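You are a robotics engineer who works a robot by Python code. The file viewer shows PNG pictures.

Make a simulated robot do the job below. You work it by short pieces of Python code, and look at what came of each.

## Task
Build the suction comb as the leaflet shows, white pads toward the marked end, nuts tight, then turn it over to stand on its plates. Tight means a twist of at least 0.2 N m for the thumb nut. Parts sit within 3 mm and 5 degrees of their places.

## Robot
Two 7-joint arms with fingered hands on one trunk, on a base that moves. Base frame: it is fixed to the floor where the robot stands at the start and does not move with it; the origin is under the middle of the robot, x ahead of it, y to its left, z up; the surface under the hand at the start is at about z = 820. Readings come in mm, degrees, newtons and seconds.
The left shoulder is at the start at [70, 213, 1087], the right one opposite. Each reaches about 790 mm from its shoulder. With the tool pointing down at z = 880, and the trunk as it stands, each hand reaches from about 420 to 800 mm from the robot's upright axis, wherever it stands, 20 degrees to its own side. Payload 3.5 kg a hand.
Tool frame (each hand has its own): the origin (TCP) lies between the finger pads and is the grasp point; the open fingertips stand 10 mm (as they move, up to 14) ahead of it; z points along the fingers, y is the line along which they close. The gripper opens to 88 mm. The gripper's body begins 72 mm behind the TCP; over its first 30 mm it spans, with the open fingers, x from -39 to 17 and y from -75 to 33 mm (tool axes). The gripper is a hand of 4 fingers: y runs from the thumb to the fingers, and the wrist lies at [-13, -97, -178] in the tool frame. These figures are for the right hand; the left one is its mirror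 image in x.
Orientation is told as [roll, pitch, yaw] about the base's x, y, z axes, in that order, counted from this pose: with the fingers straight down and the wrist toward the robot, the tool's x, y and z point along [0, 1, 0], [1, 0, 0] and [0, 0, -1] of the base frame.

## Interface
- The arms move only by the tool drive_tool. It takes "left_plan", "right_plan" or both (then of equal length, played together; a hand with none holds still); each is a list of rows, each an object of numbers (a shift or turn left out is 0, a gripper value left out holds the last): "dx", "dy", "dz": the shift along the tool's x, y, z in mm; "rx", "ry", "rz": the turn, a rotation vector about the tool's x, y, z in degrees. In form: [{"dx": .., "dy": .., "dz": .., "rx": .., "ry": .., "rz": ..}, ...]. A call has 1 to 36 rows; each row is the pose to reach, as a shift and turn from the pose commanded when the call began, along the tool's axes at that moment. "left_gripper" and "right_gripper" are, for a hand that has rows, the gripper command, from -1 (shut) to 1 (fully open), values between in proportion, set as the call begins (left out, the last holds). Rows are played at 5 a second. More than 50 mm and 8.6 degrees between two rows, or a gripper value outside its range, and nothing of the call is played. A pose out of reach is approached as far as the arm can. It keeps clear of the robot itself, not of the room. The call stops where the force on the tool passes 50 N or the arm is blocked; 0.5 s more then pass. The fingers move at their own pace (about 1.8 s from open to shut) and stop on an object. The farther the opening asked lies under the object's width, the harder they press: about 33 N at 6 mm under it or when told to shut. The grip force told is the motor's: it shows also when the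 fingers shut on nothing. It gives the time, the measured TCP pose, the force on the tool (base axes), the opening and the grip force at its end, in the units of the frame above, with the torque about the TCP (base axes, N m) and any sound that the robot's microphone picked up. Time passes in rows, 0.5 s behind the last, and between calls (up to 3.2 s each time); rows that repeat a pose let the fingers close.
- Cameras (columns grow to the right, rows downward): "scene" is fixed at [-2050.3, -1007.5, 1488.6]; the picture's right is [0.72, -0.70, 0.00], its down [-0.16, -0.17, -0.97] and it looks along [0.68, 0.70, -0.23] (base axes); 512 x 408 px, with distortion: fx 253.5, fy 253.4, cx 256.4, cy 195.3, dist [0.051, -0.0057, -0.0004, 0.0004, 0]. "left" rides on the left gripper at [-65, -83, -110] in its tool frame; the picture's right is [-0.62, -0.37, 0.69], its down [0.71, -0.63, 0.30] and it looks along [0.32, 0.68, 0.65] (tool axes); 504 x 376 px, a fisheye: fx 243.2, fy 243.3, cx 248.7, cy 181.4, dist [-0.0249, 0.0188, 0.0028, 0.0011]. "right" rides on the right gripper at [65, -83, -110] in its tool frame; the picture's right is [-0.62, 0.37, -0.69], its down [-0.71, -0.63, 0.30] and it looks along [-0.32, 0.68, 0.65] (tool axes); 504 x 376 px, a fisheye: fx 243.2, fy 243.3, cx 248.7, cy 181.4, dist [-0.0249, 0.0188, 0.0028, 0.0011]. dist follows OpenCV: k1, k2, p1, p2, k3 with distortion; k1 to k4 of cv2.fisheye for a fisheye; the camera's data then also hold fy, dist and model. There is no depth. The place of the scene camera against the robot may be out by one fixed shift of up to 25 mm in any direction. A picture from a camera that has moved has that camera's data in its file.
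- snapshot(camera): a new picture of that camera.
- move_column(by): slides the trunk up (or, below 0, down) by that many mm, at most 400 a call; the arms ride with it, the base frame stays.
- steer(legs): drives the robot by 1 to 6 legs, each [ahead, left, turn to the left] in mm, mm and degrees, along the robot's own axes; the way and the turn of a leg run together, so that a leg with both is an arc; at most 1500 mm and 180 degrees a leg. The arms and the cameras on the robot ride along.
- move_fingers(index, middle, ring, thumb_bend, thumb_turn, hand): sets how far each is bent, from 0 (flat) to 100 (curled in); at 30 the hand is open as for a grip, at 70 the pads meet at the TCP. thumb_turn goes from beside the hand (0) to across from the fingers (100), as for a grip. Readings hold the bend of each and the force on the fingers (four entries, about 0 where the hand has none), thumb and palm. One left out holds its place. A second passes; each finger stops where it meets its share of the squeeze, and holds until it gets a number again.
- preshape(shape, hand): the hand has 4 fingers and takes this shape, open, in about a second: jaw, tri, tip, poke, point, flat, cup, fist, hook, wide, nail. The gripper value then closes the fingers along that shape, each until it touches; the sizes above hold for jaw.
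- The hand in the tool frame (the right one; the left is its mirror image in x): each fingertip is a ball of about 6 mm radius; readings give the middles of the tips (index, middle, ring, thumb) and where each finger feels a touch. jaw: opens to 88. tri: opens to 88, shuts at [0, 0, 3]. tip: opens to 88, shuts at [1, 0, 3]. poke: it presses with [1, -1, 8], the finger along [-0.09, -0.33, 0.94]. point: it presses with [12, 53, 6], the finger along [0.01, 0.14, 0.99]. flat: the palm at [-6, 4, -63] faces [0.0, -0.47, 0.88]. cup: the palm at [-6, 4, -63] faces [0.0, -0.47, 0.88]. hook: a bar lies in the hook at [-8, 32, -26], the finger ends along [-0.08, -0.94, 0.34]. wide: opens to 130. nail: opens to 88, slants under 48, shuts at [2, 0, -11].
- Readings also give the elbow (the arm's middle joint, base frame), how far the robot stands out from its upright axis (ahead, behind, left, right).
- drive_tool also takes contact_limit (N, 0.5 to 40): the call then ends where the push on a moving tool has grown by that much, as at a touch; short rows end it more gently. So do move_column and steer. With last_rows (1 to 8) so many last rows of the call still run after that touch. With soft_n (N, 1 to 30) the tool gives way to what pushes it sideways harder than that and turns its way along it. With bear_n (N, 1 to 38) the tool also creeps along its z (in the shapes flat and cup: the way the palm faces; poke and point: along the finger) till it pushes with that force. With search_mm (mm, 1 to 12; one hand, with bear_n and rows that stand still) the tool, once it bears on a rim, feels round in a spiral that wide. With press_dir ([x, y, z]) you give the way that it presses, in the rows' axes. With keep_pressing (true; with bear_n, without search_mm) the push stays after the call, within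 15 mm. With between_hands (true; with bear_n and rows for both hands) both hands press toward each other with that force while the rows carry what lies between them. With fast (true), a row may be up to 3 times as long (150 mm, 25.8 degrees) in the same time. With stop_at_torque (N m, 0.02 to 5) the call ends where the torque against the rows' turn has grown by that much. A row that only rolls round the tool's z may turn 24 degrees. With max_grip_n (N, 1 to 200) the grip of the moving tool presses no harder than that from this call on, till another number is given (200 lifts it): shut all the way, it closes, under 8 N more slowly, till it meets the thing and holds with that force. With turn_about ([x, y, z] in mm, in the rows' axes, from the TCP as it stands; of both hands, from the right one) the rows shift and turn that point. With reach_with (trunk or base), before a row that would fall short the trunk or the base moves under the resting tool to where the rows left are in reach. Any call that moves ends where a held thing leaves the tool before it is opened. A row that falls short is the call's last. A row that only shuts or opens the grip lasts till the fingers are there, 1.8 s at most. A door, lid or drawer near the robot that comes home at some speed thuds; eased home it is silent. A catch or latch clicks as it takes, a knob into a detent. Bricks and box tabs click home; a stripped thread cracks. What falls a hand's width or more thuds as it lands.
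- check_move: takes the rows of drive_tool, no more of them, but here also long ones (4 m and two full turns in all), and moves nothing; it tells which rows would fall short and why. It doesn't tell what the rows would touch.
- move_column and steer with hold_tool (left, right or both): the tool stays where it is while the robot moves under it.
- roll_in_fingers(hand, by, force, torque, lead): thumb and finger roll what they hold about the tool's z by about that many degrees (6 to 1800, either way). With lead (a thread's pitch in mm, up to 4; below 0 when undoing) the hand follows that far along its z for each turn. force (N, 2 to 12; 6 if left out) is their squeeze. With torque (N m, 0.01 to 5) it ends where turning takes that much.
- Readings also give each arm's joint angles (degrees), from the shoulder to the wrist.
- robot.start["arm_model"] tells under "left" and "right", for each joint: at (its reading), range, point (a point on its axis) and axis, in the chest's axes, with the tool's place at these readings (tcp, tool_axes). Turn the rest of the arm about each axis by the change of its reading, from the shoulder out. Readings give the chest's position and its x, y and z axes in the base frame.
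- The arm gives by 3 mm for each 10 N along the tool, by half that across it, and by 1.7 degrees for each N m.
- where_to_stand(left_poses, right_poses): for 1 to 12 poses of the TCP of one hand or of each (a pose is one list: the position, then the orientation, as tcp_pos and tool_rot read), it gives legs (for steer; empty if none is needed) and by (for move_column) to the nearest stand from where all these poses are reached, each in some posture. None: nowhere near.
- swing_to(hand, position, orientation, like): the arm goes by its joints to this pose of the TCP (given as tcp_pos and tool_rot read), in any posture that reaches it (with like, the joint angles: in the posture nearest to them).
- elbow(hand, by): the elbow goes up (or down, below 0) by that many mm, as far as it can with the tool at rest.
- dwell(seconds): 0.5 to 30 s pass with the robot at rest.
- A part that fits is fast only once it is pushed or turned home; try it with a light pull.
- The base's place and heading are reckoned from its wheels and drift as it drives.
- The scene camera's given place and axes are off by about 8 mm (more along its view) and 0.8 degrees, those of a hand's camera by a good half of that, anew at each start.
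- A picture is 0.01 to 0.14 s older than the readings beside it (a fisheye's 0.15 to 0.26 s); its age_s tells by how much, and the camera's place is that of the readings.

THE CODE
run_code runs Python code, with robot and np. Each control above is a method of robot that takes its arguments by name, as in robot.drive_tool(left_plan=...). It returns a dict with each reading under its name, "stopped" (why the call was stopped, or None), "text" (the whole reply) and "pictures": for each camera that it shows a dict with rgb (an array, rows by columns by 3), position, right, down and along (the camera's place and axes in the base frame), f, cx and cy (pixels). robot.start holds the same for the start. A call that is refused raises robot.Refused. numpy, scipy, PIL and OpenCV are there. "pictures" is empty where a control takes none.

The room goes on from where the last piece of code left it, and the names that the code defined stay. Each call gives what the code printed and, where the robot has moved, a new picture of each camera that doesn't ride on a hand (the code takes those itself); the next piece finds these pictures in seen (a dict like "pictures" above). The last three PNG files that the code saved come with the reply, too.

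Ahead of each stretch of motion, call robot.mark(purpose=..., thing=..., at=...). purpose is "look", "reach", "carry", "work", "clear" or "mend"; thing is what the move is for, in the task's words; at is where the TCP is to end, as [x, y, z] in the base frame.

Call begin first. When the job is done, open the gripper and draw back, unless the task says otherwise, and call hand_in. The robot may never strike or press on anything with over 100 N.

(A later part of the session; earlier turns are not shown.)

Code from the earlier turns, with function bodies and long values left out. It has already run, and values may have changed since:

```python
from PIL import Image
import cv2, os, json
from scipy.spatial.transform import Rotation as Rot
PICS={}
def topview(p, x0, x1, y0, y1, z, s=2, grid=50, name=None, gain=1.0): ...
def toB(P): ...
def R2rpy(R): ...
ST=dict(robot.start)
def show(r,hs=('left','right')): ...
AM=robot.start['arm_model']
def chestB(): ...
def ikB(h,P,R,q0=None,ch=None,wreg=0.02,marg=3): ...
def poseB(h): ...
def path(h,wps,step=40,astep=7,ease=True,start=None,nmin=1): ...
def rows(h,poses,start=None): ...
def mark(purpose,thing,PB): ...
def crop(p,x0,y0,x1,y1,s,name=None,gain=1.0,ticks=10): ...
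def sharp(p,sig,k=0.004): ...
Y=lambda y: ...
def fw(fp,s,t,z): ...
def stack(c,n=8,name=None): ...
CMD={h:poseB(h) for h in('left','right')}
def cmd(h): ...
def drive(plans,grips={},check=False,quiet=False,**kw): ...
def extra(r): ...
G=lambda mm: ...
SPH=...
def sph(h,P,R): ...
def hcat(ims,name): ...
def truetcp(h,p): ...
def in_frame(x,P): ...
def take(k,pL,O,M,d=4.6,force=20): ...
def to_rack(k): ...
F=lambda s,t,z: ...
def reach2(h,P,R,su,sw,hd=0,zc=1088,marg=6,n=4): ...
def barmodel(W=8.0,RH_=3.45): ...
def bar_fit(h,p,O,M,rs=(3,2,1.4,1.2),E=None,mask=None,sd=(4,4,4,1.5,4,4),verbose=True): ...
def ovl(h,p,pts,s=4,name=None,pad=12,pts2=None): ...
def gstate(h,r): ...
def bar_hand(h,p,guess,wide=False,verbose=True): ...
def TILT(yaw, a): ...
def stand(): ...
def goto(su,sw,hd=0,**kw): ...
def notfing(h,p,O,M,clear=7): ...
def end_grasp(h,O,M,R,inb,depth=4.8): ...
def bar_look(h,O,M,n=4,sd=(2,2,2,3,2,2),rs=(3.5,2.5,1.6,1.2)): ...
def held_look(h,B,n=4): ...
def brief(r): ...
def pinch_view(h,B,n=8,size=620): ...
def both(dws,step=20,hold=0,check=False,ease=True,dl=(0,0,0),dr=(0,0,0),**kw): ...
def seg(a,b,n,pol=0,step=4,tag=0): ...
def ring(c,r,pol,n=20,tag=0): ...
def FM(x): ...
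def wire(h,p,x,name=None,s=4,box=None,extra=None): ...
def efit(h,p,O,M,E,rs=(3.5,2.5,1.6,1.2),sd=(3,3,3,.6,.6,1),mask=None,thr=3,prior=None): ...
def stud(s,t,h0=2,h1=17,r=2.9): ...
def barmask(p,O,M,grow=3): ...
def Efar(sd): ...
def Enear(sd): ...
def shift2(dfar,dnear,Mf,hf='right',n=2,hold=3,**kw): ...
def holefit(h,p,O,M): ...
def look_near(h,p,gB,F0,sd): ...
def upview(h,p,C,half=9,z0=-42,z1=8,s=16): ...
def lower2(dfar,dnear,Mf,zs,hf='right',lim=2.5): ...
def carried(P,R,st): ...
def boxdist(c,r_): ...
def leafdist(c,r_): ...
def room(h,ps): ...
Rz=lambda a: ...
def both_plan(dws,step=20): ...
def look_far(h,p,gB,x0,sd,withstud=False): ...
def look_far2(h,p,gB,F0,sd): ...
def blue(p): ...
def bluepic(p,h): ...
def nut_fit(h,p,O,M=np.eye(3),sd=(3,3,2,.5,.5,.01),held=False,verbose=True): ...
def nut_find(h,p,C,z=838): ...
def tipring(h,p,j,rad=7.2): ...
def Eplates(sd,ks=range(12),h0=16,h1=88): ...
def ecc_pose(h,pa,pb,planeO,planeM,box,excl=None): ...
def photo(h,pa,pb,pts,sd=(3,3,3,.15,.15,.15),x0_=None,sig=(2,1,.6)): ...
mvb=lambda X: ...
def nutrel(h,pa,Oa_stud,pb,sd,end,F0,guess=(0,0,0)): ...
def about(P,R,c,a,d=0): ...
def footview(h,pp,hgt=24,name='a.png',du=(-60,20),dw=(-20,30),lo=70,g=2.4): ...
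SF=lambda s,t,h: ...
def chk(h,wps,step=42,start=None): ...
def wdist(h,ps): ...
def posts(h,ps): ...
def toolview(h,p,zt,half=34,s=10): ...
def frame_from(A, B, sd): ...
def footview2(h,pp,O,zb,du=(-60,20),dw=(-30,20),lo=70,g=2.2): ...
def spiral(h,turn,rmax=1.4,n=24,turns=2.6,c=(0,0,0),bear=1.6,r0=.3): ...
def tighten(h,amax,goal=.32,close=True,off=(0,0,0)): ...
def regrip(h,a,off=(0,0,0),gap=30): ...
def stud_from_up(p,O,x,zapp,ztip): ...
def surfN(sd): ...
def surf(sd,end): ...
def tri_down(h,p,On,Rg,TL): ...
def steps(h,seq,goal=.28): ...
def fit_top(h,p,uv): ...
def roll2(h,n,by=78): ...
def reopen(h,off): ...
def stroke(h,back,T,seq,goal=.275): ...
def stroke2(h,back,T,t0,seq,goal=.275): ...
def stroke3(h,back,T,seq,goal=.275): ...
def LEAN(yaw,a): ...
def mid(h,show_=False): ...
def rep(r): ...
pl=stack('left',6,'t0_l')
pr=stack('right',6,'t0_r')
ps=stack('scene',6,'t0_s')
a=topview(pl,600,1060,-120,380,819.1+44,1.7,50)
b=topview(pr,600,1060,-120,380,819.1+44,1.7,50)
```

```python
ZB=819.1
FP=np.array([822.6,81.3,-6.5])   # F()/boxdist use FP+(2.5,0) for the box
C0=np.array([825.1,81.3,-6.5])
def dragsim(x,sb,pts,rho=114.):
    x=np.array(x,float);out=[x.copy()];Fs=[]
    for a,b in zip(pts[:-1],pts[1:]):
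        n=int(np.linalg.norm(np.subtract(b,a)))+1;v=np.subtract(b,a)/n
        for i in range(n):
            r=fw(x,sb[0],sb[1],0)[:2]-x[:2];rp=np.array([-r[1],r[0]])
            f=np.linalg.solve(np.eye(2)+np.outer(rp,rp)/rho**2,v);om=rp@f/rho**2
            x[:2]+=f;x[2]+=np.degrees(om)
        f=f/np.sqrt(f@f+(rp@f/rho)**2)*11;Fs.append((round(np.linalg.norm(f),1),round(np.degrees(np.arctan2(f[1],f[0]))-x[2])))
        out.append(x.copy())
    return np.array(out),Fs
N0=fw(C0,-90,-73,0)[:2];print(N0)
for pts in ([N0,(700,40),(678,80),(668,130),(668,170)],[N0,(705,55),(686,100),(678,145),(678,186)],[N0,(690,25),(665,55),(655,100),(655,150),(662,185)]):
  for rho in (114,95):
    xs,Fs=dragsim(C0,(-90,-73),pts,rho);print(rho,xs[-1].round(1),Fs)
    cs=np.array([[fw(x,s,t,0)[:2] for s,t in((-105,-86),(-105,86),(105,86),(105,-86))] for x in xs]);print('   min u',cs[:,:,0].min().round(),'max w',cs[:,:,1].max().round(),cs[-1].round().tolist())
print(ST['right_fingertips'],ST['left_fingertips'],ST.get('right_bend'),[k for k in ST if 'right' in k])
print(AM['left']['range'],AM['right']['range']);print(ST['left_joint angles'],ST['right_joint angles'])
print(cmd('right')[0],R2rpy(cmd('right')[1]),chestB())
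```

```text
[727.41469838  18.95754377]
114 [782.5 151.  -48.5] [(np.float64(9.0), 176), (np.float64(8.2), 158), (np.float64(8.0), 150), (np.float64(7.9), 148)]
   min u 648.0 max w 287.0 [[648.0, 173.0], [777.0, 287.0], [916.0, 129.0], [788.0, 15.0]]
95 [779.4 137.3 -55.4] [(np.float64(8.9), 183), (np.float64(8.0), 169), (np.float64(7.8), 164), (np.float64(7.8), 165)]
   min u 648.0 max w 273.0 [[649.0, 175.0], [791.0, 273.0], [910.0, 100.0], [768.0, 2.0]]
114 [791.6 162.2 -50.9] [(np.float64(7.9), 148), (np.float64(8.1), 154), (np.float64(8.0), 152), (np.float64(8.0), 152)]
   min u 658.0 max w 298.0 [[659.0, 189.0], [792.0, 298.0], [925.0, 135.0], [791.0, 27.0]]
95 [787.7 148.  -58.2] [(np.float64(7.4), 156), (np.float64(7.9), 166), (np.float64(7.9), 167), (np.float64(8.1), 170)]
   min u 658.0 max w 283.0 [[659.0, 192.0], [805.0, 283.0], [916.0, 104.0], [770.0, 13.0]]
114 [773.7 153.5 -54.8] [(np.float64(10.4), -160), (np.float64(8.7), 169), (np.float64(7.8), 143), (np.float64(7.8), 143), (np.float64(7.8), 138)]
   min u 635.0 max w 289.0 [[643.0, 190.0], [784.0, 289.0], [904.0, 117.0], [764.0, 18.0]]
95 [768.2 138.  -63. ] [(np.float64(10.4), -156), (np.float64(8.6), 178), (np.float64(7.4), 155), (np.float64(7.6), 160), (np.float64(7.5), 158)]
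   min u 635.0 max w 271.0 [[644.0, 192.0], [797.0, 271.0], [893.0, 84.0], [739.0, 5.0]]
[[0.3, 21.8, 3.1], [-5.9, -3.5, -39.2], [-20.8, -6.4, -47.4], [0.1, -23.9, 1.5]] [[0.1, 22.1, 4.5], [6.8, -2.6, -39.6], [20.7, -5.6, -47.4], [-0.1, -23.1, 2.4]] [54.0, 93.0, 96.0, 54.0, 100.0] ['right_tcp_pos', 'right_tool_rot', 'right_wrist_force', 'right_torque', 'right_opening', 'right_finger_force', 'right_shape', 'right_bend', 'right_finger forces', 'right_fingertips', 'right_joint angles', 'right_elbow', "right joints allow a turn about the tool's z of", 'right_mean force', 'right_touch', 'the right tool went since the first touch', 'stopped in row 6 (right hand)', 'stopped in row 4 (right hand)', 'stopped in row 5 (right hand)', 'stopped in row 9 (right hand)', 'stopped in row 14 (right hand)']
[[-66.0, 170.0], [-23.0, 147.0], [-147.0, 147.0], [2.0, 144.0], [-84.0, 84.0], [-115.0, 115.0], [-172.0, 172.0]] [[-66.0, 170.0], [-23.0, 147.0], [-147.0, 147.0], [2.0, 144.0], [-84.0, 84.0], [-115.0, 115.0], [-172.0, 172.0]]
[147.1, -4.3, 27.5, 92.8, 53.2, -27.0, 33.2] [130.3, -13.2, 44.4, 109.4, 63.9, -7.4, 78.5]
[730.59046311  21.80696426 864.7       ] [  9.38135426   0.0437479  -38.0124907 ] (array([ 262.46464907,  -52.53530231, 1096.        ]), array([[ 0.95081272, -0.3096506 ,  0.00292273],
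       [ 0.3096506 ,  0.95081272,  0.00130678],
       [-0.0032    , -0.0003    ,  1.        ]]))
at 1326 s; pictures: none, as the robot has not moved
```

```python
Rz=lambda a:Rot.from_euler('z',a,degrees=True).as_matrix()
Rx=lambda a:Rot.from_euler('x',a,degrees=True).as_matrix()
Ry=lambda a:Rot.from_euler('y',a,degrees=True).as_matrix()
SG={'left':-1,'right':1}      # sign of s at that hand's end
PIV=np.array([(80.3,0),(85.7,35),(85.7,44),(62,116),(33,162),(-33,162)])
def rot2(p,th):
    a=np.radians(th);p=np.asarray(p,float);return np.stack([p[...,0]*np.cos(a)+p[...,1]*np.sin(a),-p[...,0]*np.sin(a)+p[...,1]*np.cos(a)],-1)
def roll_origin(th,th0=0,x0=0):
    """lane position and height of the back-face centre when rolling without slip"""
    x=x0;ts=np.linspace(th0,th,max(2,int(abs(th-th0)*4)+1))
    for a,b in zip(ts[:-1],ts[1:]):
        k=rot2(PIV,(a+b)/2)[:,1].argmin();x+=rot2(PIV[k],a)[0]-rot2(PIV[k],b)[0]
    return np.array([x,-rot2(PIV,th)[:,1].min()])
def handR(h,head,lam,tau,out=False):
    lane=head+90;yaw=head+(180 if (h=='left')!=out else 0)
    return Rz(lane)@Ry(-tau)@Rz(-lane)@Y(yaw)@Rx(lam)
BALL=np.array([1.5,1,2.4])
def pokeP(h,c,head,xz,lam,tau,gap=0):
    R=handR(h,head,lam,tau);B=fw([c[0],c[1],head],SG[h]*(111+gap),xz[0],ZB+xz[1]);return B-R@(BALL*[SG[h],1,1]),R
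def ikrun(h,poses,q0=None,ch=None):
    q=q0;out=[]
    for P,R in poses:
        q,e=ikB(h,P,R,q,ch,wreg=.01);out.append((q.round().astype(int).tolist(),round(e,1)))
    return out
for lam in (30,40):
  for h in('left','right'):
    ps=[pokeP(h,(780,148),-55,(-62,11),lam,5),pokeP(h,(760,140),-82,(-62,11),lam,5)]
    for th,tau in((30,5),(60,12),(85,25),(108,35)):
        o=roll_origin(th);ps.append(pokeP(h,(760,140),-82,o+rot2((-62,11),th),lam,tau))
    print(h,lam,'wdist',wdist(h,ps),'leaf',room(h,ps)[1],'posts',posts(h,ps))
    for p_,o in zip(ps,ikrun(h,ps)): print('   ',p_[0].round(),o)
```

```text
left 30 wdist [381 401 421 455 472 501] leaf [287 305 315 318 316 309] posts [ 52  -1   8  58 108 143]
    [664. 203. 833.] ([125, 11, 40, 108, 50, -18, 106], np.float64(0.0))
    [681. 241. 833.] ([127, 13, 31, 104, 42, -18, 72], np.float64(0.0))
    [706. 245. 902.] ([134, 12, 32, 98, 45, -30, 68], np.float64(0.0))
    [761. 253. 950.] ([135, 9, 32, 87, 44, -33, 65], np.float64(0.0))
    [820. 261. 966.] ([132, 8, 32, 82, 39, -22, 66], np.float64(0.0))
    [879. 269. 971.] ([126, 6, 32, 72, 34, -15, 66], np.float64(0.0))
right 30 wdist [448 386 402 432 447 473] leaf [ 19  95 110  92  59  36] posts [274 263 278 291 307 316]
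    [792.  20. 833.] ([119, 7, 39, 89, 48, -22, 62], np.float64(0.0))
    [712.  21. 833.] ([121, 8, 49, 107, 56, -17, 103], np.float64(0.0))
    [737.  24. 902.] ([129, 9, 50, 101, 59, -28, 96], np.float64(0.0))
    [792.  32. 950.] ([133, 6, 47, 92, 60, -30, 89], np.float64(0.0))
    [851.  40. 966.] ([132, 4, 44, 87, 57, -19, 89], np.float64(0.0))
    [910.  49. 971.] ([128, 2, 39, 79, 53, -11, 87], np.float64(0.0))
left 40 wdist [365 405 424 458 476 505] leaf [288 316 325 323 318 319] posts [ 47  -5   6  56 102 141]
    [664. 203. 832.] ([126, 19, 38, 113, 42, -12, 103], np.float64(0.0))
    [681. 242. 832.] ([126, 20, 30, 103, 34, -20, 67], np.float64(0.0))
    [706. 245. 902.] ([133, 18, 31, 98, 37, -32, 65], np.float64(0.0))
    [761. 253. 950.] ([134, 15, 31, 87, 37, -35, 63], np.float64(0.0))
    [820. 261. 966.] ([131, 15, 32, 82, 31, -25, 63], np.float64(0.0))
    [879. 270. 971.] ([125, 13, 33, 72, 26, -19, 61], np.float64(0.0))
right 40 wdist [452 369 385 417 433 460] leaf [ 12  88 103  84  51  30] posts [300 283 285 297 317 336]
    [792.  20. 832.] ([117, 15, 40, 88, 42, -25, 58], np.float64(0.0))
    [712.  20. 832.] ([120, 17, 48, 112, 48, -11, 100], np.float64(0.0))
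    [737.  24. 902.] ([129, 18, 50, 107, 52, -23, 96], np.float64(0.0))
    [792.  32. 950.] ([133, 16, 48, 98, 53, -25, 89], np.float64(0.0))
    [851.  40. 966.] ([132, 14, 45, 93, 50, -14, 87], np.float64(0.0))
    [911.  48. 971.] ([128, 11, 42, 85, 46, -6, 83], np.float64(0.0))
at 1326 s; pictures: none, as the robot has not moved
```

```python
from scipy.interpolate import CubicSpline
def obst(c,r_):
    """clearance of spheres to rack teeth, rack base, tray, posts, white plate handle"""
    bx={'teeth':((400,612),(-28,258),864),'rbase':((400,627),(-28,258),829),'tray':((530,742),(-330,-38),865),'posts':((612,656),(315,520),942),'wplate':((740,876),(300,520),831),'handle':((795,825),(355,470),862)}
    o={}
    for k,(u,w,z) in bx.items():
        d=np.c_[np.maximum(np.maximum(u[0]-c[:,0],c[:,0]-u[1]),0),np.maximum(np.maximum(w[0]-c[:,1],c[:,1]-w[1]),0),np.maximum(c[:,2]-z,0)];o[k]=(np.linalg.norm(d,axis=1)-r_).min()
    o['leaf']=leafdist(c,r_);o['bench']=(c[:,2]-r_).min()-ZB
    return o
ctrl=np.array([N0,(703,48),(683,93),(676,140),(679,184)]);cl=np.r_[0,np.cumsum(np.linalg.norm(np.diff(ctrl,axis=0),axis=1))];cs=CubicSpline(cl,ctrl)
wv=np.r_[.3,.6,np.ones(13),.7,.4,.2];sA=np.cumsum(wv)/wv.sum()*cl[-1];ptsA=cs(sA)
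for rho in (120,114,100,90):
    xs,Fs=dragsim(C0,(-90,-73),[N0]+list(ptsA),rho);cs_=np.array([[fw(x,s,t,0)[:2] for s,t in((-105,-80.3),(-105,80.3),(105,80.3),(105,-80.3))] for x in xs])
    print(rho,xs[-1].round(1),[f[1] for f in Fs[::3]],'min u',cs_[:,:,0].min().round(),'max w',cs_[:,:,1].max().round(),'left contact',fw(xs[-1],-111,-57,0).round())
xs,_=dragsim(C0,(-90,-73),[N0]+list(ptsA),104)
Pr,Rr=cmd('right');Pr2=Pr+Rr@np.array([-1.2,1.2,0]);Pr2[2]=Pr[2]
planA=[(Pr2+np.r_[p-N0,0],Rz(x[2]-C0[2])@Rr) for p,x in zip(ptsA,xs[1:])]
LW=(np.array([712,385,1025.]),handR('left',-54,35,-10))
plL=path('left',[LW],30,7,True,CMD['left']);print(len(plL),len(planA));plL+=[plL[-1]]*(len(planA)-len(plL))
hh=[]
for (Pl,Rl),(P_,R_) in zip(plL,planA):
    a,ra=sph('left',Pl,Rl);b,rb=sph('right',P_,R_);hh.append(round((np.linalg.norm(a[:,None]-b[None],axis=2)-ra[:,None]-rb[None]).min()))
print(hh)
for h,ps in(('left',plL),('right',planA)):
    os_=[obst(*sph(h,*p_)) for p_ in ps];print(h,{k:round(min(o[k] for o in os_)) for k in os_[0]},wdist(h,ps)[::4],ikrun(h,ps[::6]+ps[-1:]))
drive({'left':plL,'right':planA},check=True)
```

```text
120 [793.3 164.  -49. ] [157, 151, 143, 137, 134, 132] min u 660.0 max w 296.0 left contact [677. 210.   0.]
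114 [792.5 159.6 -51.2] [158, 153, 145, 140, 137, 136] min u 660.0 max w 292.0 left contact [678. 210.   0.]
100 [789.7 149.  -56.7] [162, 158, 152, 149, 148, 149] min u 660.0 max w 281.0 left contact [681. 210.   0.]
90 [786.9 141.1 -60.8] [165, 162, 158, 157, 158, 160] min u 661.0 max w 272.0 left contact [683. 210.   0.]
12 18
[112, 118, 120, 122, 124, 126, 127, 126, 124, 123, 119, 111, 100, 90, 80, 74, 67, 64]
left {'teeth': 183, 'rbase': 203, 'tray': 321, 'posts': 66, 'wplate': 171, 'handle': 159, 'leaf': 291, 'bench': 182} [441 481 517 534 534] [([146, -4, 27, 90, 54, -30, 34], np.float64(0.0)), ([136, 1, 15, 66, 60, -61, 40], np.float64(0.0)), ([129, 4, 1, 51, 54, -87, 52], np.float64(0.0)), ([129, 4, 1, 51, 54, -87, 52], np.float64(0.0))]
right {'teeth': 39, 'rbase': 44, 'tray': 16, 'posts': 42, 'wplate': 111, 'handle': 141, 'leaf': 96, 'bench': 32} [374 406 458 519 569] [([130, -13, 44, 109, 64, -8, 78], np.float64(0.0)), ([121, -20, 55, 91, 81, -20, 85], np.float64(12.2)), ([119, -20, 57, 83, 81, -28, 96], np.float64(77.3)), ([117, -20, 58, 77, 81, -32, 102], np.float64(111.1))]
right hand would fall short: row 7, 8, 9, 10, 11, 12, 13, 14, 15, 16, 17, 18 (row 7: the arm would meet the robot's body; short by 12.0 mm and 3.0 degrees; no clear posture reaches the last pose from here; it does with the base 141.0 mm ahead and 141.0 to the left; it does with the tool turned by [28.0, -10.0, 5.0] degrees about the base axes; with reach_with the robot looks for a place from which the rows are in reach)
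left fingertips at the last pose, as now bent (base frame): [[798.0, 100.0, 1010.0], [799.0, 105.0, 1061.0], [786.0, 103.0, 1071.0], [811.0, 66.0, 1037.0]]
right fingertips at the last pose, as now bent (base frame): [[695.0, -107.0, 861.0], [690.0, -79.0, 903.0], [677.0, -71.0, 907.0], [710.0, -65.0, 863.0]]
at 1326 s; pictures: scene
```

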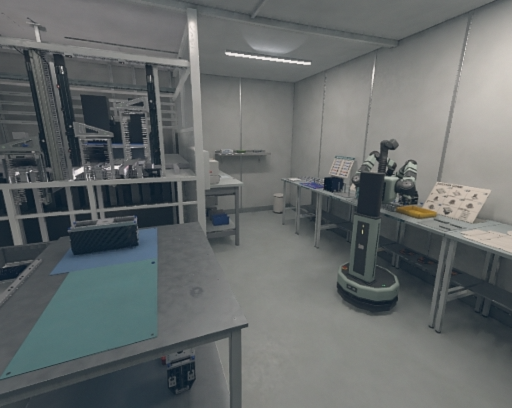

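```python
def chs(hd,su=262,sw=-53,zc=1096): return (np.array([su,sw,zc],float),Rz(hd))
for hd in (34,40,46,52):
    q=np.array(ST['right_joint angles'])
    for k in np.linspace(18,hd,5)[1:]: q,e=ikB('right',Pr2,Rr,q,chs(k),wreg=.01)
    print(hd,q.round(),ikrun('right',planA[::4]+planA[-1:],q,chs(hd))[1::2])
print(stand(),[ (k,ST[k]) for k in ST if 'stands' in k or 'out' in k])
```

```text
34 [133.   2.  36. 125.  64.  -3.  89.] [([130, -6, 42, 116, 69, -17, 99], np.float64(0.0)), ([120, -20, 43, 80, 81, -42, 99], np.float64(13.0)), ([117, -20, 42, 73, 81, -46, 103], np.float64(45.5))]
40 [134.   7.  32. 131.  65.  -1.  93.] [([131, -1, 39, 122, 68, -16, 103], np.float64(0.0)), ([122, -17, 37, 86, 76, -45, 105], np.float64(0.0)), ([117, -20, 35, 71, 81, -52, 103], np.float64(20.3))]
46 [136.  12.  28. 137.  65.   1.  96.] [([133, 5, 35, 128, 67, -15, 108], np.float64(0.0)), ([124, -9, 36, 94, 73, -43, 111], np.float64(0.0)), ([118, -19, 27, 74, 75, -59, 107], np.float64(0.0))]
52 [131.  29.  35. 141.  81.   3.  99.] [([127, 19, 42, 133, 81, -12, 110], np.float64(0.0)), ([121, 3, 41, 100, 81, -37, 114], np.float64(0.0)), ([118, -7, 33, 82, 81, -50, 110], np.float64(0.0))]
(array([259.29762015, -53.50994472]), 18.0) [('stands out', [592.0, 265.0, 270.0, 276.0]), ("left joints allow a turn about the tool's z of", [190.0, -30.0]), ("right joints allow a turn about the tool's z of", [150.0, -250.0])]
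at 1326 s; pictures: none, as the robot has not moved
```

```python
def emu(h,ps,su,sw,hd,dz=0):
    (u0,w0),h0=stand();Q=Rz(h0-hd);return [(np.array([u0,w0,-dz])+Q@(P-np.array([su,sw,0])),Q@R) for P,R in ps]
def emuchk(h,ps,su,sw,hd,dz=0):
    e=emu(h,ps,su,sw,hd,dz);pre=path(h,[e[0]],45,8,False,CMD[h])
    t=robot.check_move(**{h+'_plan':rows(h,(pre+e[1:])[:36],CMD[h])})['text'];return len(pre),len(e),t.split('\n')[0][:150]
sub=[(Pr2,Rr)]+planA
for su,sw,hd,dz in ((259,-53,46,0),(259,-53,50,0),(259,-53,54,0),(259,-53,50,60),(259,-53,54,60),(230,0,42,0),(230,0,46,0),(230,0,46,60),(200,35,38,0),(200,35,42,0)):
    print((su,sw,hd,dz),emuchk('right',sub,su,sw,hd,dz))
```

```text
(259, -53, 46, 0) (6, 19, 'every row is in reach')
(259, -53, 50, 0) (6, 19, 'every row is in reach')
(259, -53, 54, 0) (7, 19, 'right hand would fall short: row 7, 8 (row 7: joint 4 at its end (1 is at the shoulder); short by 19.0 mm and 2.0 degrees; another posture of the arm ')
(259, -53, 50, 60) (7, 19, 'every row is in reach')
(259, -53, 54, 60) (7, 19, 'every row is in reach')
(230, 0, 42, 0) (6, 19, 'every row is in reach')
(230, 0, 46, 0) (7, 19, 'every row is in reach')
(230, 0, 46, 60) (7, 19, 'every row is in reach')
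(200, 35, 38, 0) (7, 19, 'every row is in reach')
(200, 35, 42, 0) (7, 19, 'every row is in reach')
at 1326 s; pictures: scene
```

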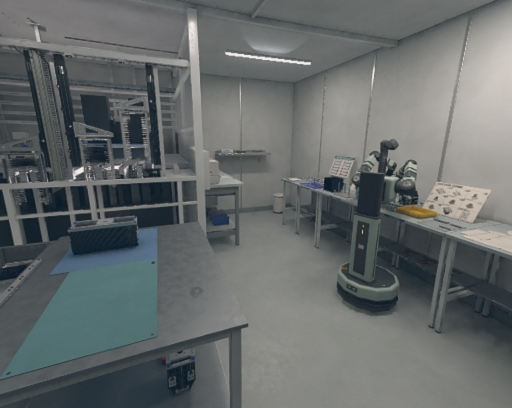

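```python
for su,sw,hd,dz in ((259,-53,36,0),(259,-53,39,0),(259,-53,42,0),(259,-53,44,0)):
    print((su,sw,hd,dz),emuchk('right',sub,su,sw,hd,dz))
# left hand riding along with the base
Pl,Rl=cmd('left');ax=np.r_[stand()[0],0]
for a in (0,7,14,21,28):
    p_=about(Pl,Rl,ax,a);o=obst(*sph('left',*p_));print(a,p_[0].round(),{k:round(v) for k,v in o.items()})
print(ST['left_elbow'],toB(ST['left_elbow']).round(),toB(ST['right_elbow']).round())
a=topview(PICS['map_l'],380,1060,150,800,819.1,1.3,50)
Image.fromarray(a).save('a.png')
```

```text
(259, -53, 36, 0) (4, 19, "right hand would fall short: row 17, 18, 19, 20, 21, 22 (row 17: the arm would meet the robot's body; short by 11.0 mm and 3.0 degrees; no clear postu")
(259, -53, 39, 0) (4, 19, "right hand would fall short: row 18, 19, 20, 21, 22 (row 18: the arm would meet the robot's body; short by 10.0 mm and 3.0 degrees; the last pose is i")
(259, -53, 42, 0) (5, 19, "right hand would fall short: row 21, 22, 23 (row 21: the arm would meet the robot's body; short by 7.0 mm and 2.0 degrees; no clear posture reaches th")
(259, -53, 44, 0) (5, 19, 'every row is in reach')
0 [ 737.  275. 1014.] {'teeth': 182, 'rbase': 202, 'tray': 311, 'posts': 99, 'wplate': 171, 'handle': 162, 'leaf': 285, 'bench': 181}
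7 [ 694.  331. 1014.] {'teeth': 172, 'rbase': 196, 'tray': 349, 'posts': 67, 'wplate': 175, 'handle': 171, 'leaf': 346, 'bench': 181}
14 [ 644.  381. 1014.] {'teeth': 183, 'rbase': 209, 'tray': 389, 'posts': 58, 'wplate': 193, 'handle': 201, 'leaf': 409, 'bench': 181}
21 [ 588.  425. 1014.] {'teeth': 211, 'rbase': 235, 'tray': 428, 'posts': 62, 'wplate': 224, 'handle': 243, 'leaf': 472, 'bench': 181}
28 [ 527.  461. 1014.] {'teeth': 238, 'rbase': 261, 'tray': 465, 'posts': 98, 'wplate': 267, 'handle': 294, 'leaf': 533, 'bench': 181}
[481.9, 8.5, 1327.9] [ 443.  191. 1328.] [ 581.  -80. 1262.]
at 1326 s; pictures: scene, a.png
```

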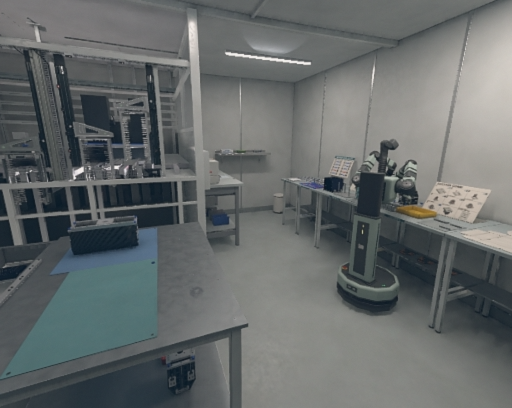

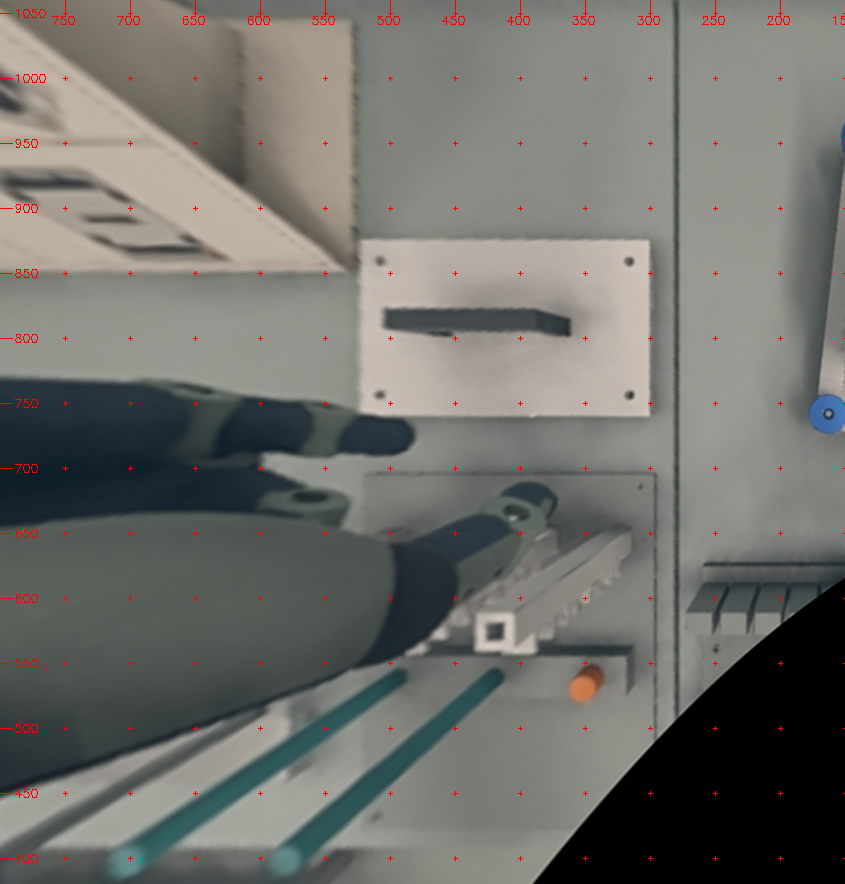

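```python
mark('reach','suction comb',cmd('right')[0])
P_before=cmd('right')
r=goto(259.3,-53.5,46,hold_tool='right');show(r);extra(r);gstate('right',r)
print((poseB('right')[0]-P_before[0]).round(1))
```

```text
leg [ 0.  0. 28.] -> [260.7 -57. ] 46.3 None [ 262.1  -52.6 1096.8] 1330.2
t 1330.2 stopped None
left B [ 524.7  461.3 1015.4] rpyB [-0.1  0.3 92.9] F [1.1 1.  0.3] T [0.   0.   0.02] open 32.2 grip 0.0 q [147.1, -4.3, 27.5, 92.7, 53.2, -27.0, 33.2]
right B [728.8  25.6 864.3] rpyB [  9.7   0.  -38. ] F [-0.6 -0.2 -0.1] T [-0.01 -0.    0.  ] open 33.8 grip 0.0 q [136.0, 11.8, 28.8, 137.4, 65.5, 0.2, 98.3]
None 0.0 [0.1, 0.1, 0.1, 0.1, 0.0, 0.0] touch None tips [[0.3, 21.8, 3.1], [-5.9, -3.5, -39.2], [-20.8, -6.4, -47.4], [0.1, -23.9, 1.5]] None [-0.01 -0.    0.  ] 1330.2
[-1.8  3.8 -0.4]
at 1330 s; pictures: scene
```

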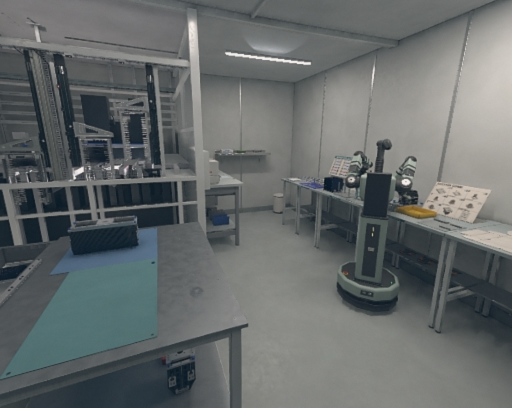

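```python
t_,p=mid('right',True);PICS['A0_r']=p
Image.fromarray(topview(p,600,860,-100,240,819.1+44,2.4,50)).save('b.png')
print(truetcp('right',p)[0].round(1),cmd('right')[0].round(1))
```

```text
nut [728.6  20.9 865.6] tilt [-0.5 -0. ] {0: (24, -0.3), 1: (28, 0.06), 2: (5, -0.52)}
mid in tool [-2.7  3.4  1.4]
[727.4  24.8 863. ] [728.8  25.6 864.3]
at 1330 s; pictures: a.png, b.png
```

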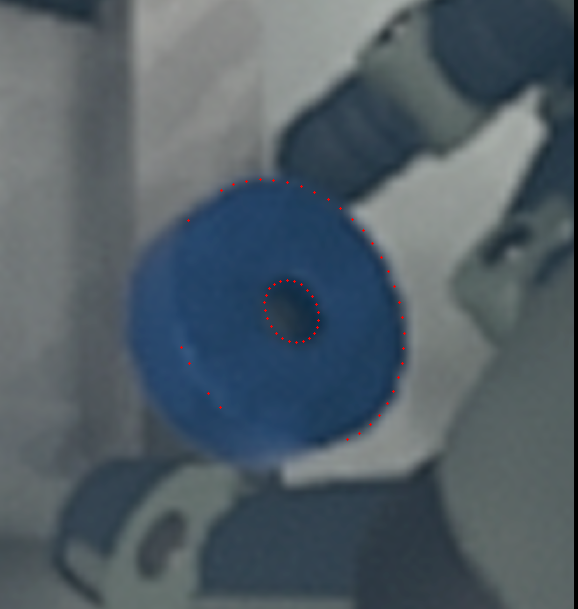

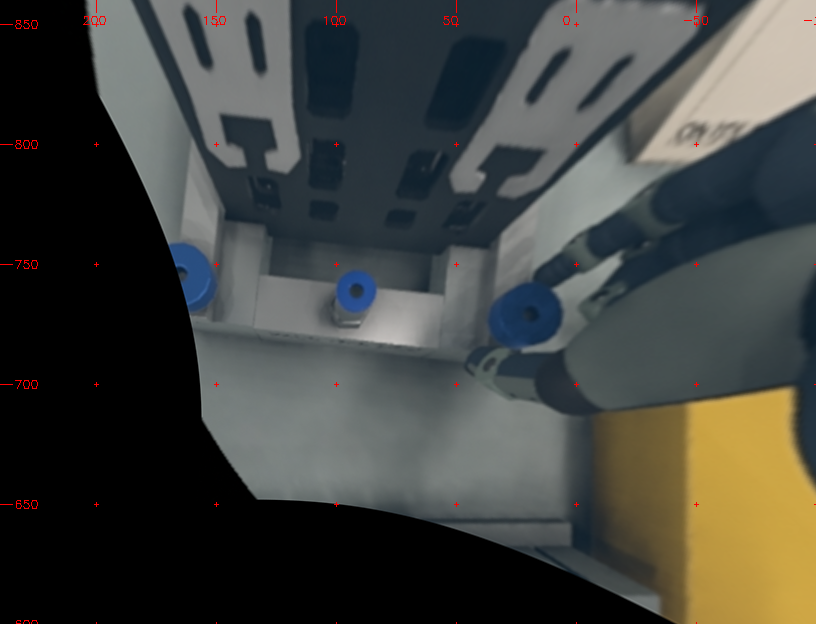

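```python
Pr,Rr=cmd('right');Pn=Pr+Rr@np.array([-2.4,2.0,0]);Pn[2]=Pr[2]
mark('reach','suction comb',Pn)
r=drive({'right':[(Pn,Rr)]*3},{'right':G(17)},max_grip_n=15);gstate('right',r)
t_,p=mid('right',True)
```

```text
t 1332.0 stopped None
right B [728.7  21.8 863.2] rpyB [  9.7   0.  -38. ] F [-0.2 -1.4 -1.1] T [ 0.04 -0.01  0.04] open 20.8 grip 11.2 q [136.0, 12.0, 28.5, 137.8, 65.5, 0.6, 98.5]
   > right_mean force: [-0.27, -0.32, 0.17]
   > right_touch: [[-0.4, 11.5, 2.9], -, -, [1.0, -14.4, 1.6]]
None 11.2 [9.2, 0.0, 0.0, 0.1, 8.6, 0.0] touch [[-0.4, 11.5, 2.9], None, None, [1.0, -14.4, 1.6]] tips [[-0.6, 14.6, 2.7], [-7.4, -3.4, -47.6], [-21.0, -6.0, -54.0], [-1.1, -18.5, 2.6]] [-0.27, -0.32, 0.17] [ 0.04 -0.01  0.04] 1332.0
nut [729.7  22.  865.4] tilt [-0.4 -0.2] {0: (24, -0.23), 1: (28, 0.07), 2: (6, -0.03)}
mid in tool [-0.8  1.9  2.6]
at 1332 s; pictures: scene, a.png
```

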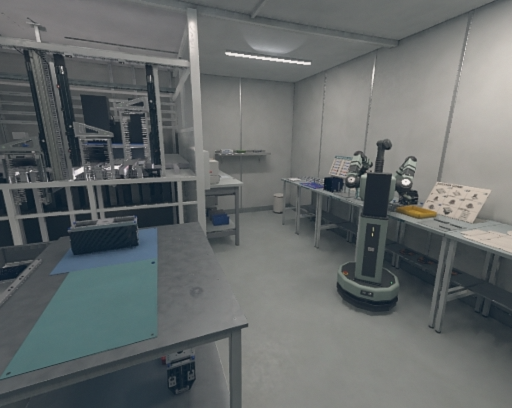

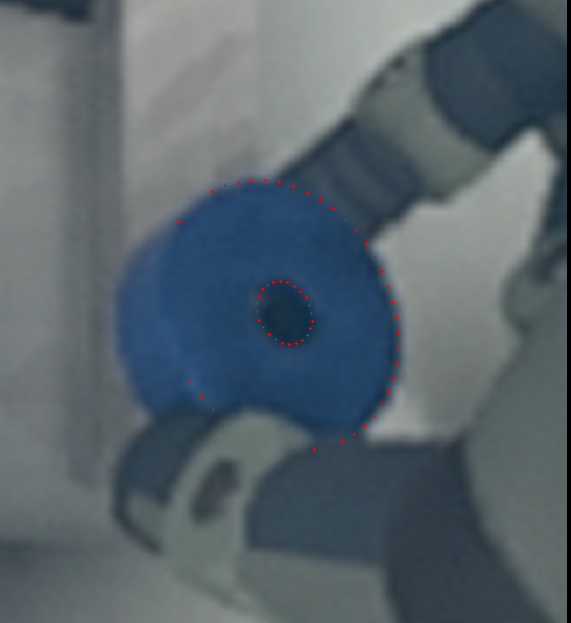

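```python
Pr,Rr=cmd('right')
wv=np.r_[.3,.6,np.ones(5),.7,.3];sA=np.cumsum(wv)/wv.sum()*cl[-1]*.45;ptsA=cs(sA)
xs,_=dragsim(C0,(-90,-73),[N0]+list(ptsA),104)
planA=[(Pr+np.r_[p-N0,0],Rz(x[2]-C0[2])@Rr) for p,x in zip(ptsA,xs[1:])]
print(xs[-1].round(1))
mark('carry','suction comb',planA[-1][0])
r=drive({'right':planA+planA[-1:]},{'right':-1},max_grip_n=18);gstate('right',r)
t_,p=mid('right',False);PICS['A1_r']=p
Image.fromarray(topview(p,600,860,-60,280,819.1+44,2.4,50)).save('b.png')
```

```text
[798.9 108.3 -28.2]
t 1334.3 stopped None
right B [688.9  88.  864. ] rpyB [  9.6  -0.4 -59.5] F [ 5.2 -5.4  2. ] T [-0.05 -0.01  0.17] open 18.0 grip 18.3 q [130.6, -0.8, 37.6, 118.9, 68.4, -26.0, 112.9]
   > right_touch: [[-0.3, 14.5, 3.8], -, -, [0.8, -9.5, 1.8]]
None 18.3 [22.4, 0.0, 0.1, 0.0, 14.5, 0.1] touch [[-0.3, 14.5, 3.8], None, None, [0.8, -9.5, 1.8]] tips [[1.6, 17.5, 4.0], [-7.1, -2.7, -49.1], [-22.0, -3.2, -55.4], [-1.0, -13.4, 1.9]] None [-0.05 -0.01  0.17] 1334.3
nut [689.   85.1 864.2] tilt [-0.3 -0.2] {0: (18, -0.38), 1: (25, 0.09), 2: (5, -0.57)}
mid in tool [-1.8  4.6  1.7]
at 1334 s; pictures: scene, b.png
```

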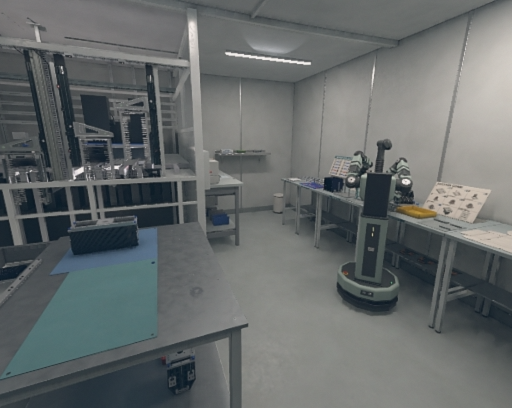

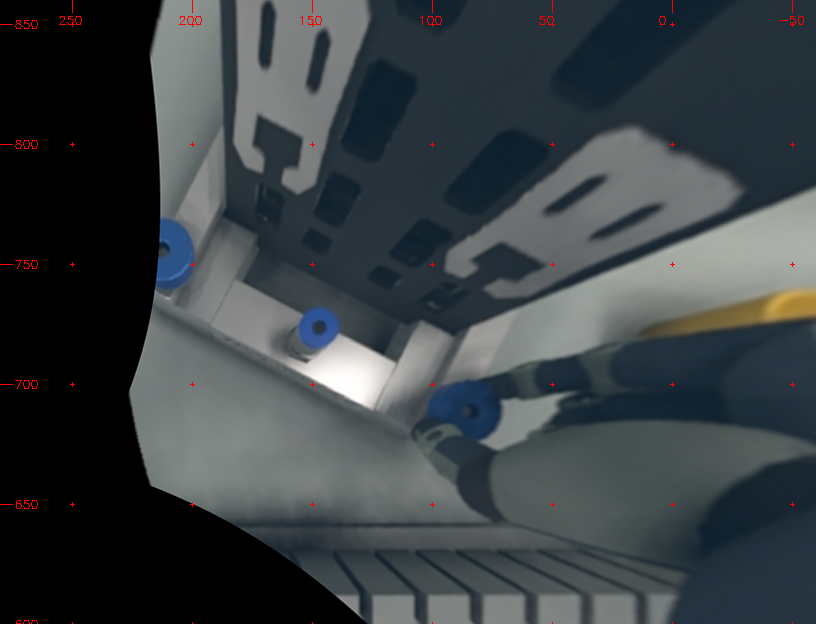

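```python
wv=np.r_[.3,.6,np.ones(7),.7,.3];s0=cl[-1]*.45;sB=s0+np.cumsum(wv)/wv.sum()*(cl[-1]+3-s0);ptsB=cs(sB)+np.outer((sB-s0)/(sB[-1]-s0),[2,0])
xs2,_=dragsim(xs[-1],(-90,-73),[ptsA[-1]]+list(ptsB),108)
planB=[(Pr+np.r_[p-N0,0],Rz(x[2]-C0[2])@Rr) for p,x in zip(ptsB,xs2[1:])]
print(xs2[-1].round(1))
if drive({'right':planB},check=True):
    mark('carry','suction comb',planB[-1][0])
    r=drive({'right':planB+planB[-1:]});gstate('right',r)
    p=stack('right',6,'A2_r')
    Image.fromarray(topview(p,600,900,0,340,819.1+44,2.4,50)).save('b.png')
```

```text
[793.1 155.2 -55. ]
every row is in reach
t 1336.9 stopped stopped in row 12 (right hand): the held thing left the tool; the commanded pose is now the measured one
right B [679.2 189.2 865.6] rpyB [  9.7  -0.1 -85.3] F [1.3 1.7 1.5] T [-0.    0.03 -0.03] open 2.9 grip 0.1 q [120.2, -19.4, 26.9, 76.7, 73.4, -58.5, 108.8]
   > right_touch: [[-1.6, 8.2, 0.7], -, -, -]
stopped in row 12 (right hand): the held thing left the tool; the commanded pose is now the measured one 0.1 [2.9, 0.1, 0.0, 0.1, 0.0, 0.1] touch [[-1.6, 8.2, 0.7], None, None, None] tips [[0.9, 3.3, 3.1], [-8.5, -3.0, -40.8], [-21.0, -5.7, -46.7], [0.0, -7.9, 2.3]] None [-0.    0.03 -0.03] 1336.9
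at 1337 s; pictures: scene, b.png
```

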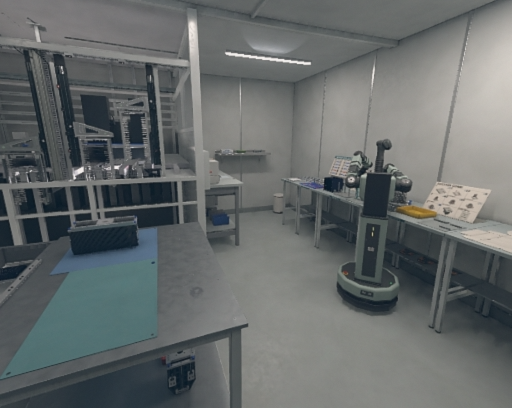

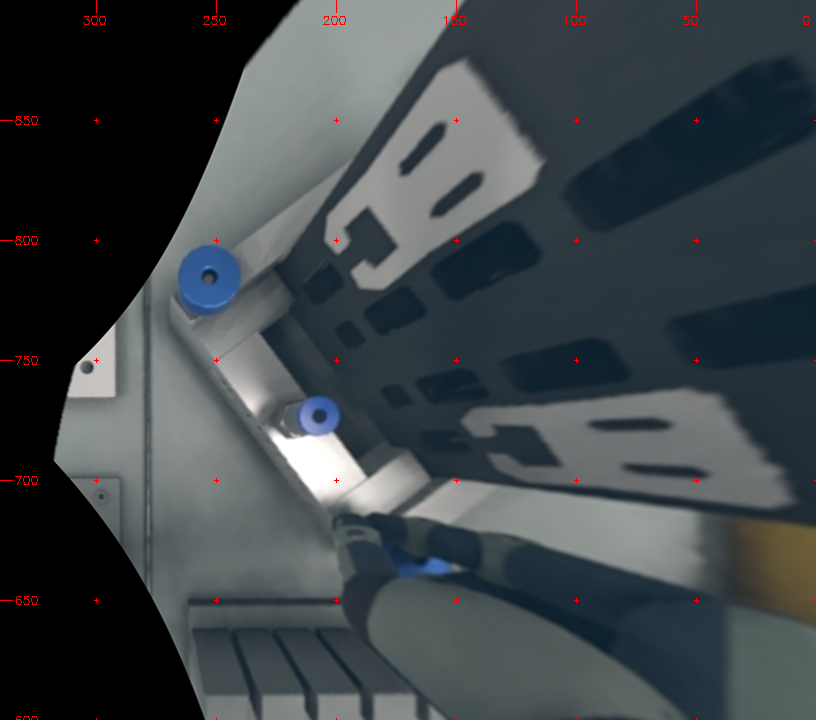

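```python
p=PICS['A2_r']
O0=nut_find('right',p,np.array([784.5,253,0]),865);O_,M_,pts=nut_fit('right',p,O0,sd=(3,3,1,.5,.5,.01))
a=topview(sharp(p,.7),600,830,110,320,ZB+22+2,3.6,20,gain=1.2);b=topview(sharp(p,.7),580,810,110,320,ZB+2,3.6,20,gain=1.2)
Image.fromarray(np.hstack([a,b])).save('a.png')
Image.fromarray(cv2.resize(p['rgb'].astype(np.uint8),None,fx=2.4,fy=2.4,interpolation=cv2.INTER_CUBIC)).save('b.png')
print(p['position'].round(1),truetcp('right',p)[0].round(1))
```

```text
nut [783.4 253.3 865.8] tilt [-0.2  0.5] {0: (24, -0.46), 1: (28, 0.03), 2: (20, 0.06)}
[717.1 273.7 986.8] [679.9 188.9 863.8]
at 1337 s; pictures: a.png, b.png
```

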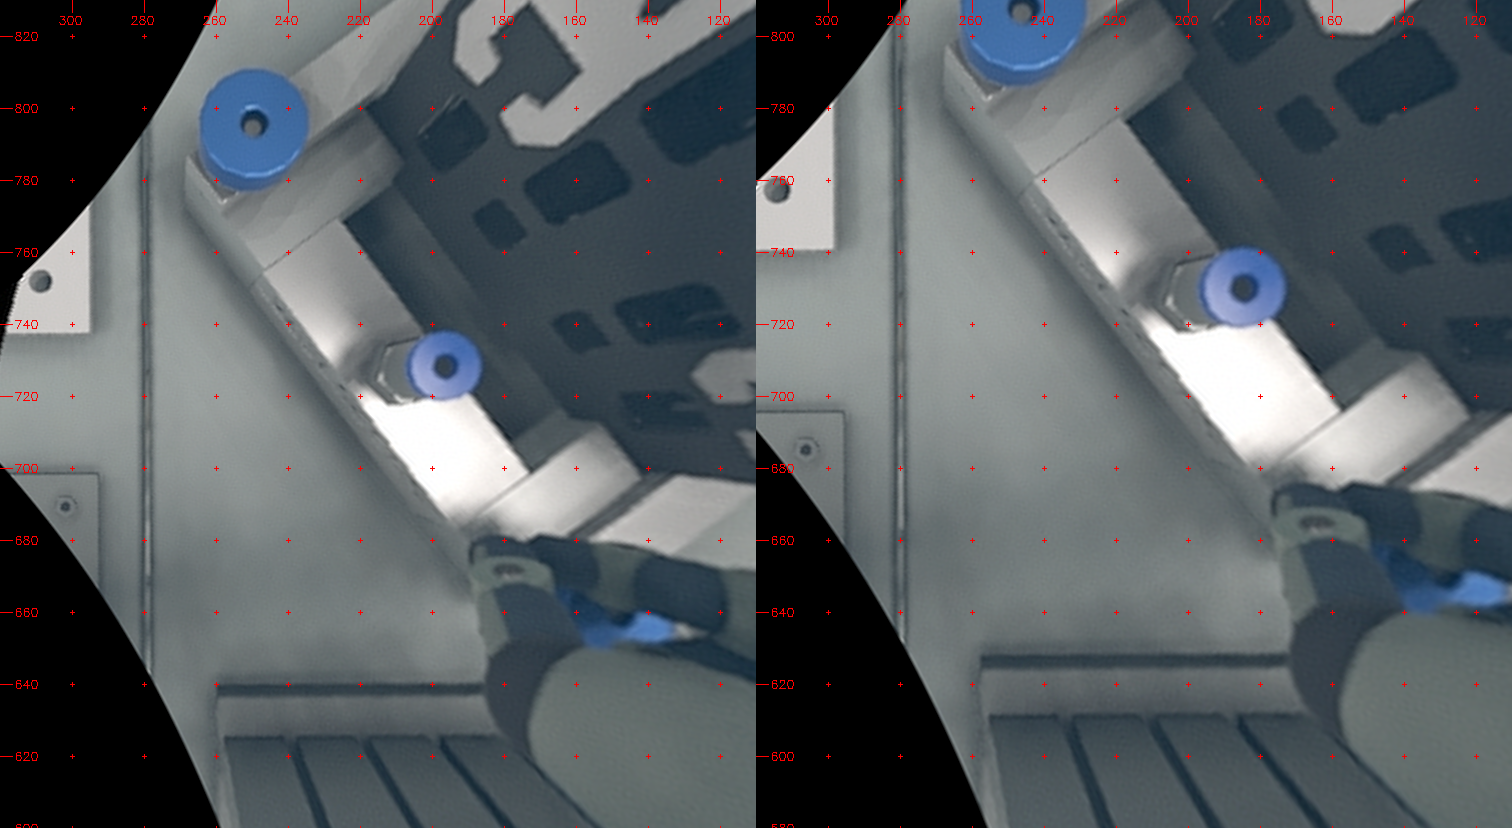

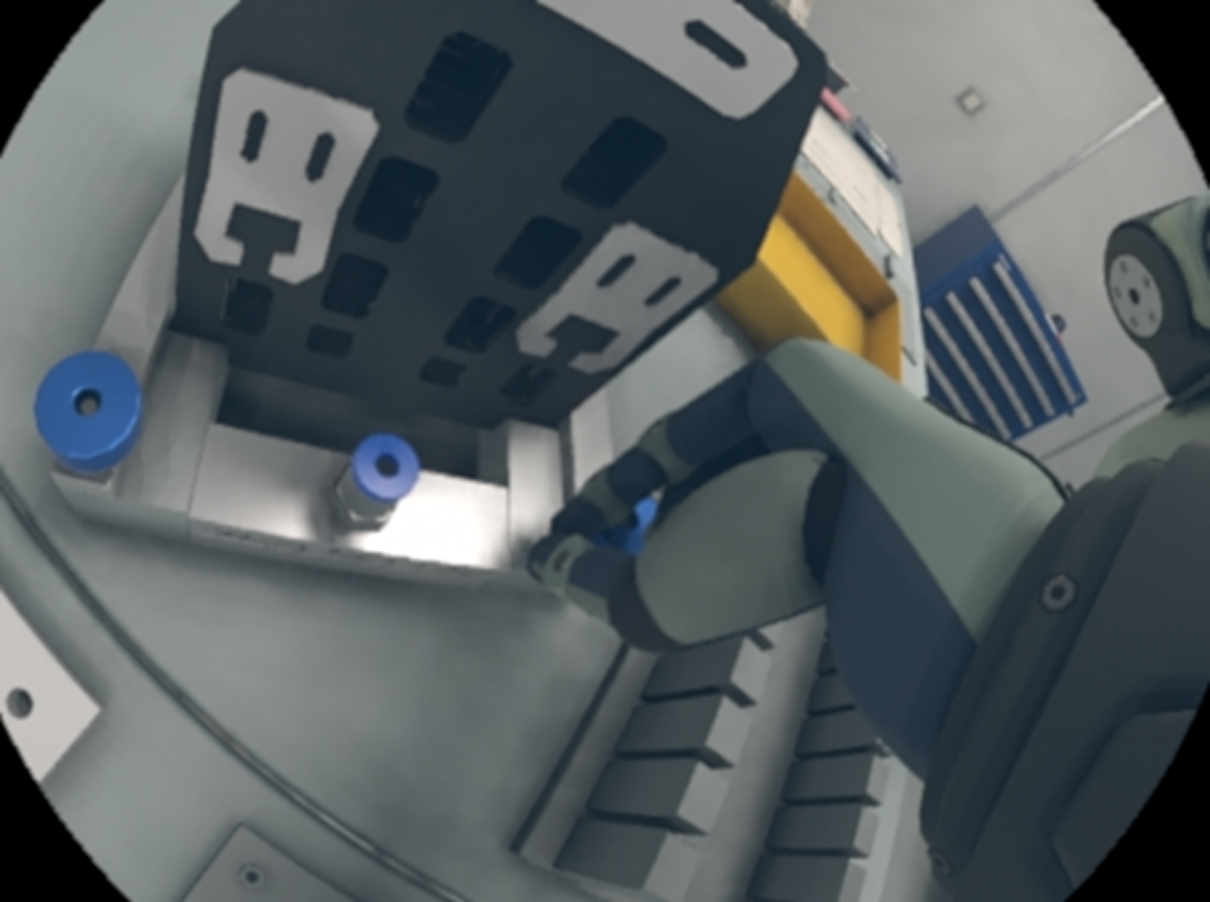

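```python
CB=np.array([779,136,-53.5]);FP=CB-[2.5,0,0]
SPK=np.array([(1.5,1,2.4,6),(2,7,-12,7.5),(3,16,-30,9),(5,24,-58,11),(-9,18,-18,8),(-23,18,-18,8),(-23,26,-38,9),(-10,24,-58,11),(-25,24,-58,11),(-28,10,-72,11),(-28,-25,-95,11),
 (-8,0,-18,8),(-22,0,-22,8),(0,-28,-48,18),(-10,-20,-85,36),(-12,-60,-125,40),(-13,-97,-178,46),(70,-93,-120,26),(35,-75,-120,16)],float)
def sphk(h,P,R,S=None):
    S=SPK if S is None else S;return (S[:,:3]*[SG[h],1,1])@R.T+P,S[:,3]
def combdist(c,r_,cb,th=0,org=(0,0),skip=0):
    """clearance of spheres to the stack, the frame and the nuts of the comb rolled by th"""
    q=in_frame([cb[0],cb[1],cb[2],ZB],c);th_=rot2(q[:,1:]-np.array(org),-th);s,t,hh=np.abs(q[:,0]),np.abs(th_[:,0]),th_[:,1]
    d2=np.maximum(np.hypot(np.maximum(t-62,0),np.maximum(np.maximum(hh-162,-hh),0)),(t-62)*.846+(hh-116)*.533);st=np.hypot(np.maximum(s-56,0),np.maximum(d2,0))-r_
    fr=np.sqrt(np.maximum(s-105,0)**2+np.maximum(t-81,0)**2+np.maximum(np.maximum(hh-np.where(t>60,30,22),-hh),0)**2)-r_
    nu=np.hypot(np.maximum(np.hypot(s-90,t-73)-12.5,0),np.maximum(np.maximum(hh-45,30-hh),0))-r_
    fi=np.hypot(np.maximum(np.hypot(s-92,t)-9,0),np.maximum(np.maximum(hh-50,20-hh),0))-r_
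    return dict(stack=st.min(),frame=fr[skip:].min(),nut=nu.min(),fit=fi.min())
def rep(d): return {k:int(round(v)) for k,v in d.items() if v<45}
for t0 in(-57,-50):
  for lam,tau in((30,0),(30,-10),(30,-20),(36,-10),(36,-20)):
    for h in('left','right'):
        p_=pokeP(h,CB,CB[2],(t0,11),lam,tau if h=='left' else 0,gap=6);c,r_=sphk(h,*p_)
        print(t0,lam,tau,h,rep({**obst(c[1:],r_[1:]),**combdist(c,r_,CB,skip=1)}))
```

```text
-57 30 0 left {'teeth': -4, 'rbase': 2, 'bench': 12, 'stack': 15, 'frame': 13, 'nut': 12, 'fit': 40}
-57 30 0 right {'leaf': 24, 'bench': 12, 'stack': 15, 'frame': 13, 'nut': 12, 'fit': 40}
-57 30 -10 left {'teeth': 1, 'rbase': 7, 'bench': 13, 'stack': 15, 'frame': 13, 'nut': 16, 'fit': 31}
-57 30 -10 right {'leaf': 24, 'bench': 12, 'stack': 15, 'frame': 13, 'nut': 12, 'fit': 40}
-57 30 -20 left {'teeth': 5, 'rbase': 11, 'bench': 12, 'stack': 15, 'frame': 15, 'nut': 18, 'fit': 22}
-57 30 -20 right {'leaf': 24, 'bench': 12, 'stack': 15, 'frame': 13, 'nut': 12, 'fit': 40}
-57 36 -10 left {'teeth': -5, 'rbase': 4, 'bench': 11, 'stack': 31, 'frame': 15, 'nut': 19, 'fit': 34}
-57 36 -10 right {'leaf': 18, 'bench': 10, 'stack': 31, 'frame': 15, 'nut': 16, 'fit': 42}
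-57 36 -20 left {'teeth': 1, 'rbase': 8, 'posts': 44, 'bench': 11, 'stack': 31, 'frame': 15, 'nut': 20, 'fit': 26}
-57 36 -20 right {'leaf': 18, 'bench': 10, 'stack': 31, 'frame': 15, 'nut': 16, 'fit': 42}
-50 30 0 left {'teeth': -2, 'rbase': 5, 'bench': 12, 'stack': 15, 'frame': 15, 'nut': 15, 'fit': 34}
-50 30 0 right {'leaf': 23, 'bench': 12, 'stack': 15, 'frame': 15, 'nut': 15, 'fit': 34}
-50 30 -10 left {'teeth': 5, 'rbase': 9, 'bench': 13, 'stack': 15, 'frame': 15, 'nut': 18, 'fit': 26}
-50 30 -10 right {'leaf': 23, 'bench': 12, 'stack': 15, 'frame': 15, 'nut': 15, 'fit': 34}
-50 30 -20 left {'teeth': 11, 'rbase': 13, 'bench': 12, 'stack': 17, 'frame': 15, 'nut': 19, 'fit': 17}
-50 30 -20 right {'leaf': 23, 'bench': 12, 'stack': 15, 'frame': 15, 'nut': 15, 'fit': 34}
-50 36 -10 left {'teeth': 0, 'rbase': 6, 'bench': 11, 'stack': 31, 'frame': 16, 'nut': 20, 'fit': 29}
-50 36 -10 right {'leaf': 18, 'bench': 10, 'stack': 31, 'frame': 16, 'nut': 18, 'fit': 37}
-50 36 -20 left {'teeth': 6, 'rbase': 11, 'posts': 41, 'bench': 11, 'stack': 32, 'frame': 17, 'nut': 21, 'fit': 21}
-50 36 -20 right {'leaf': 18, 'bench': 10, 'stack': 31, 'frame': 16, 'nut': 18, 'fit': 37}
at 1337 s; pictures: none, as the robot has not moved
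```

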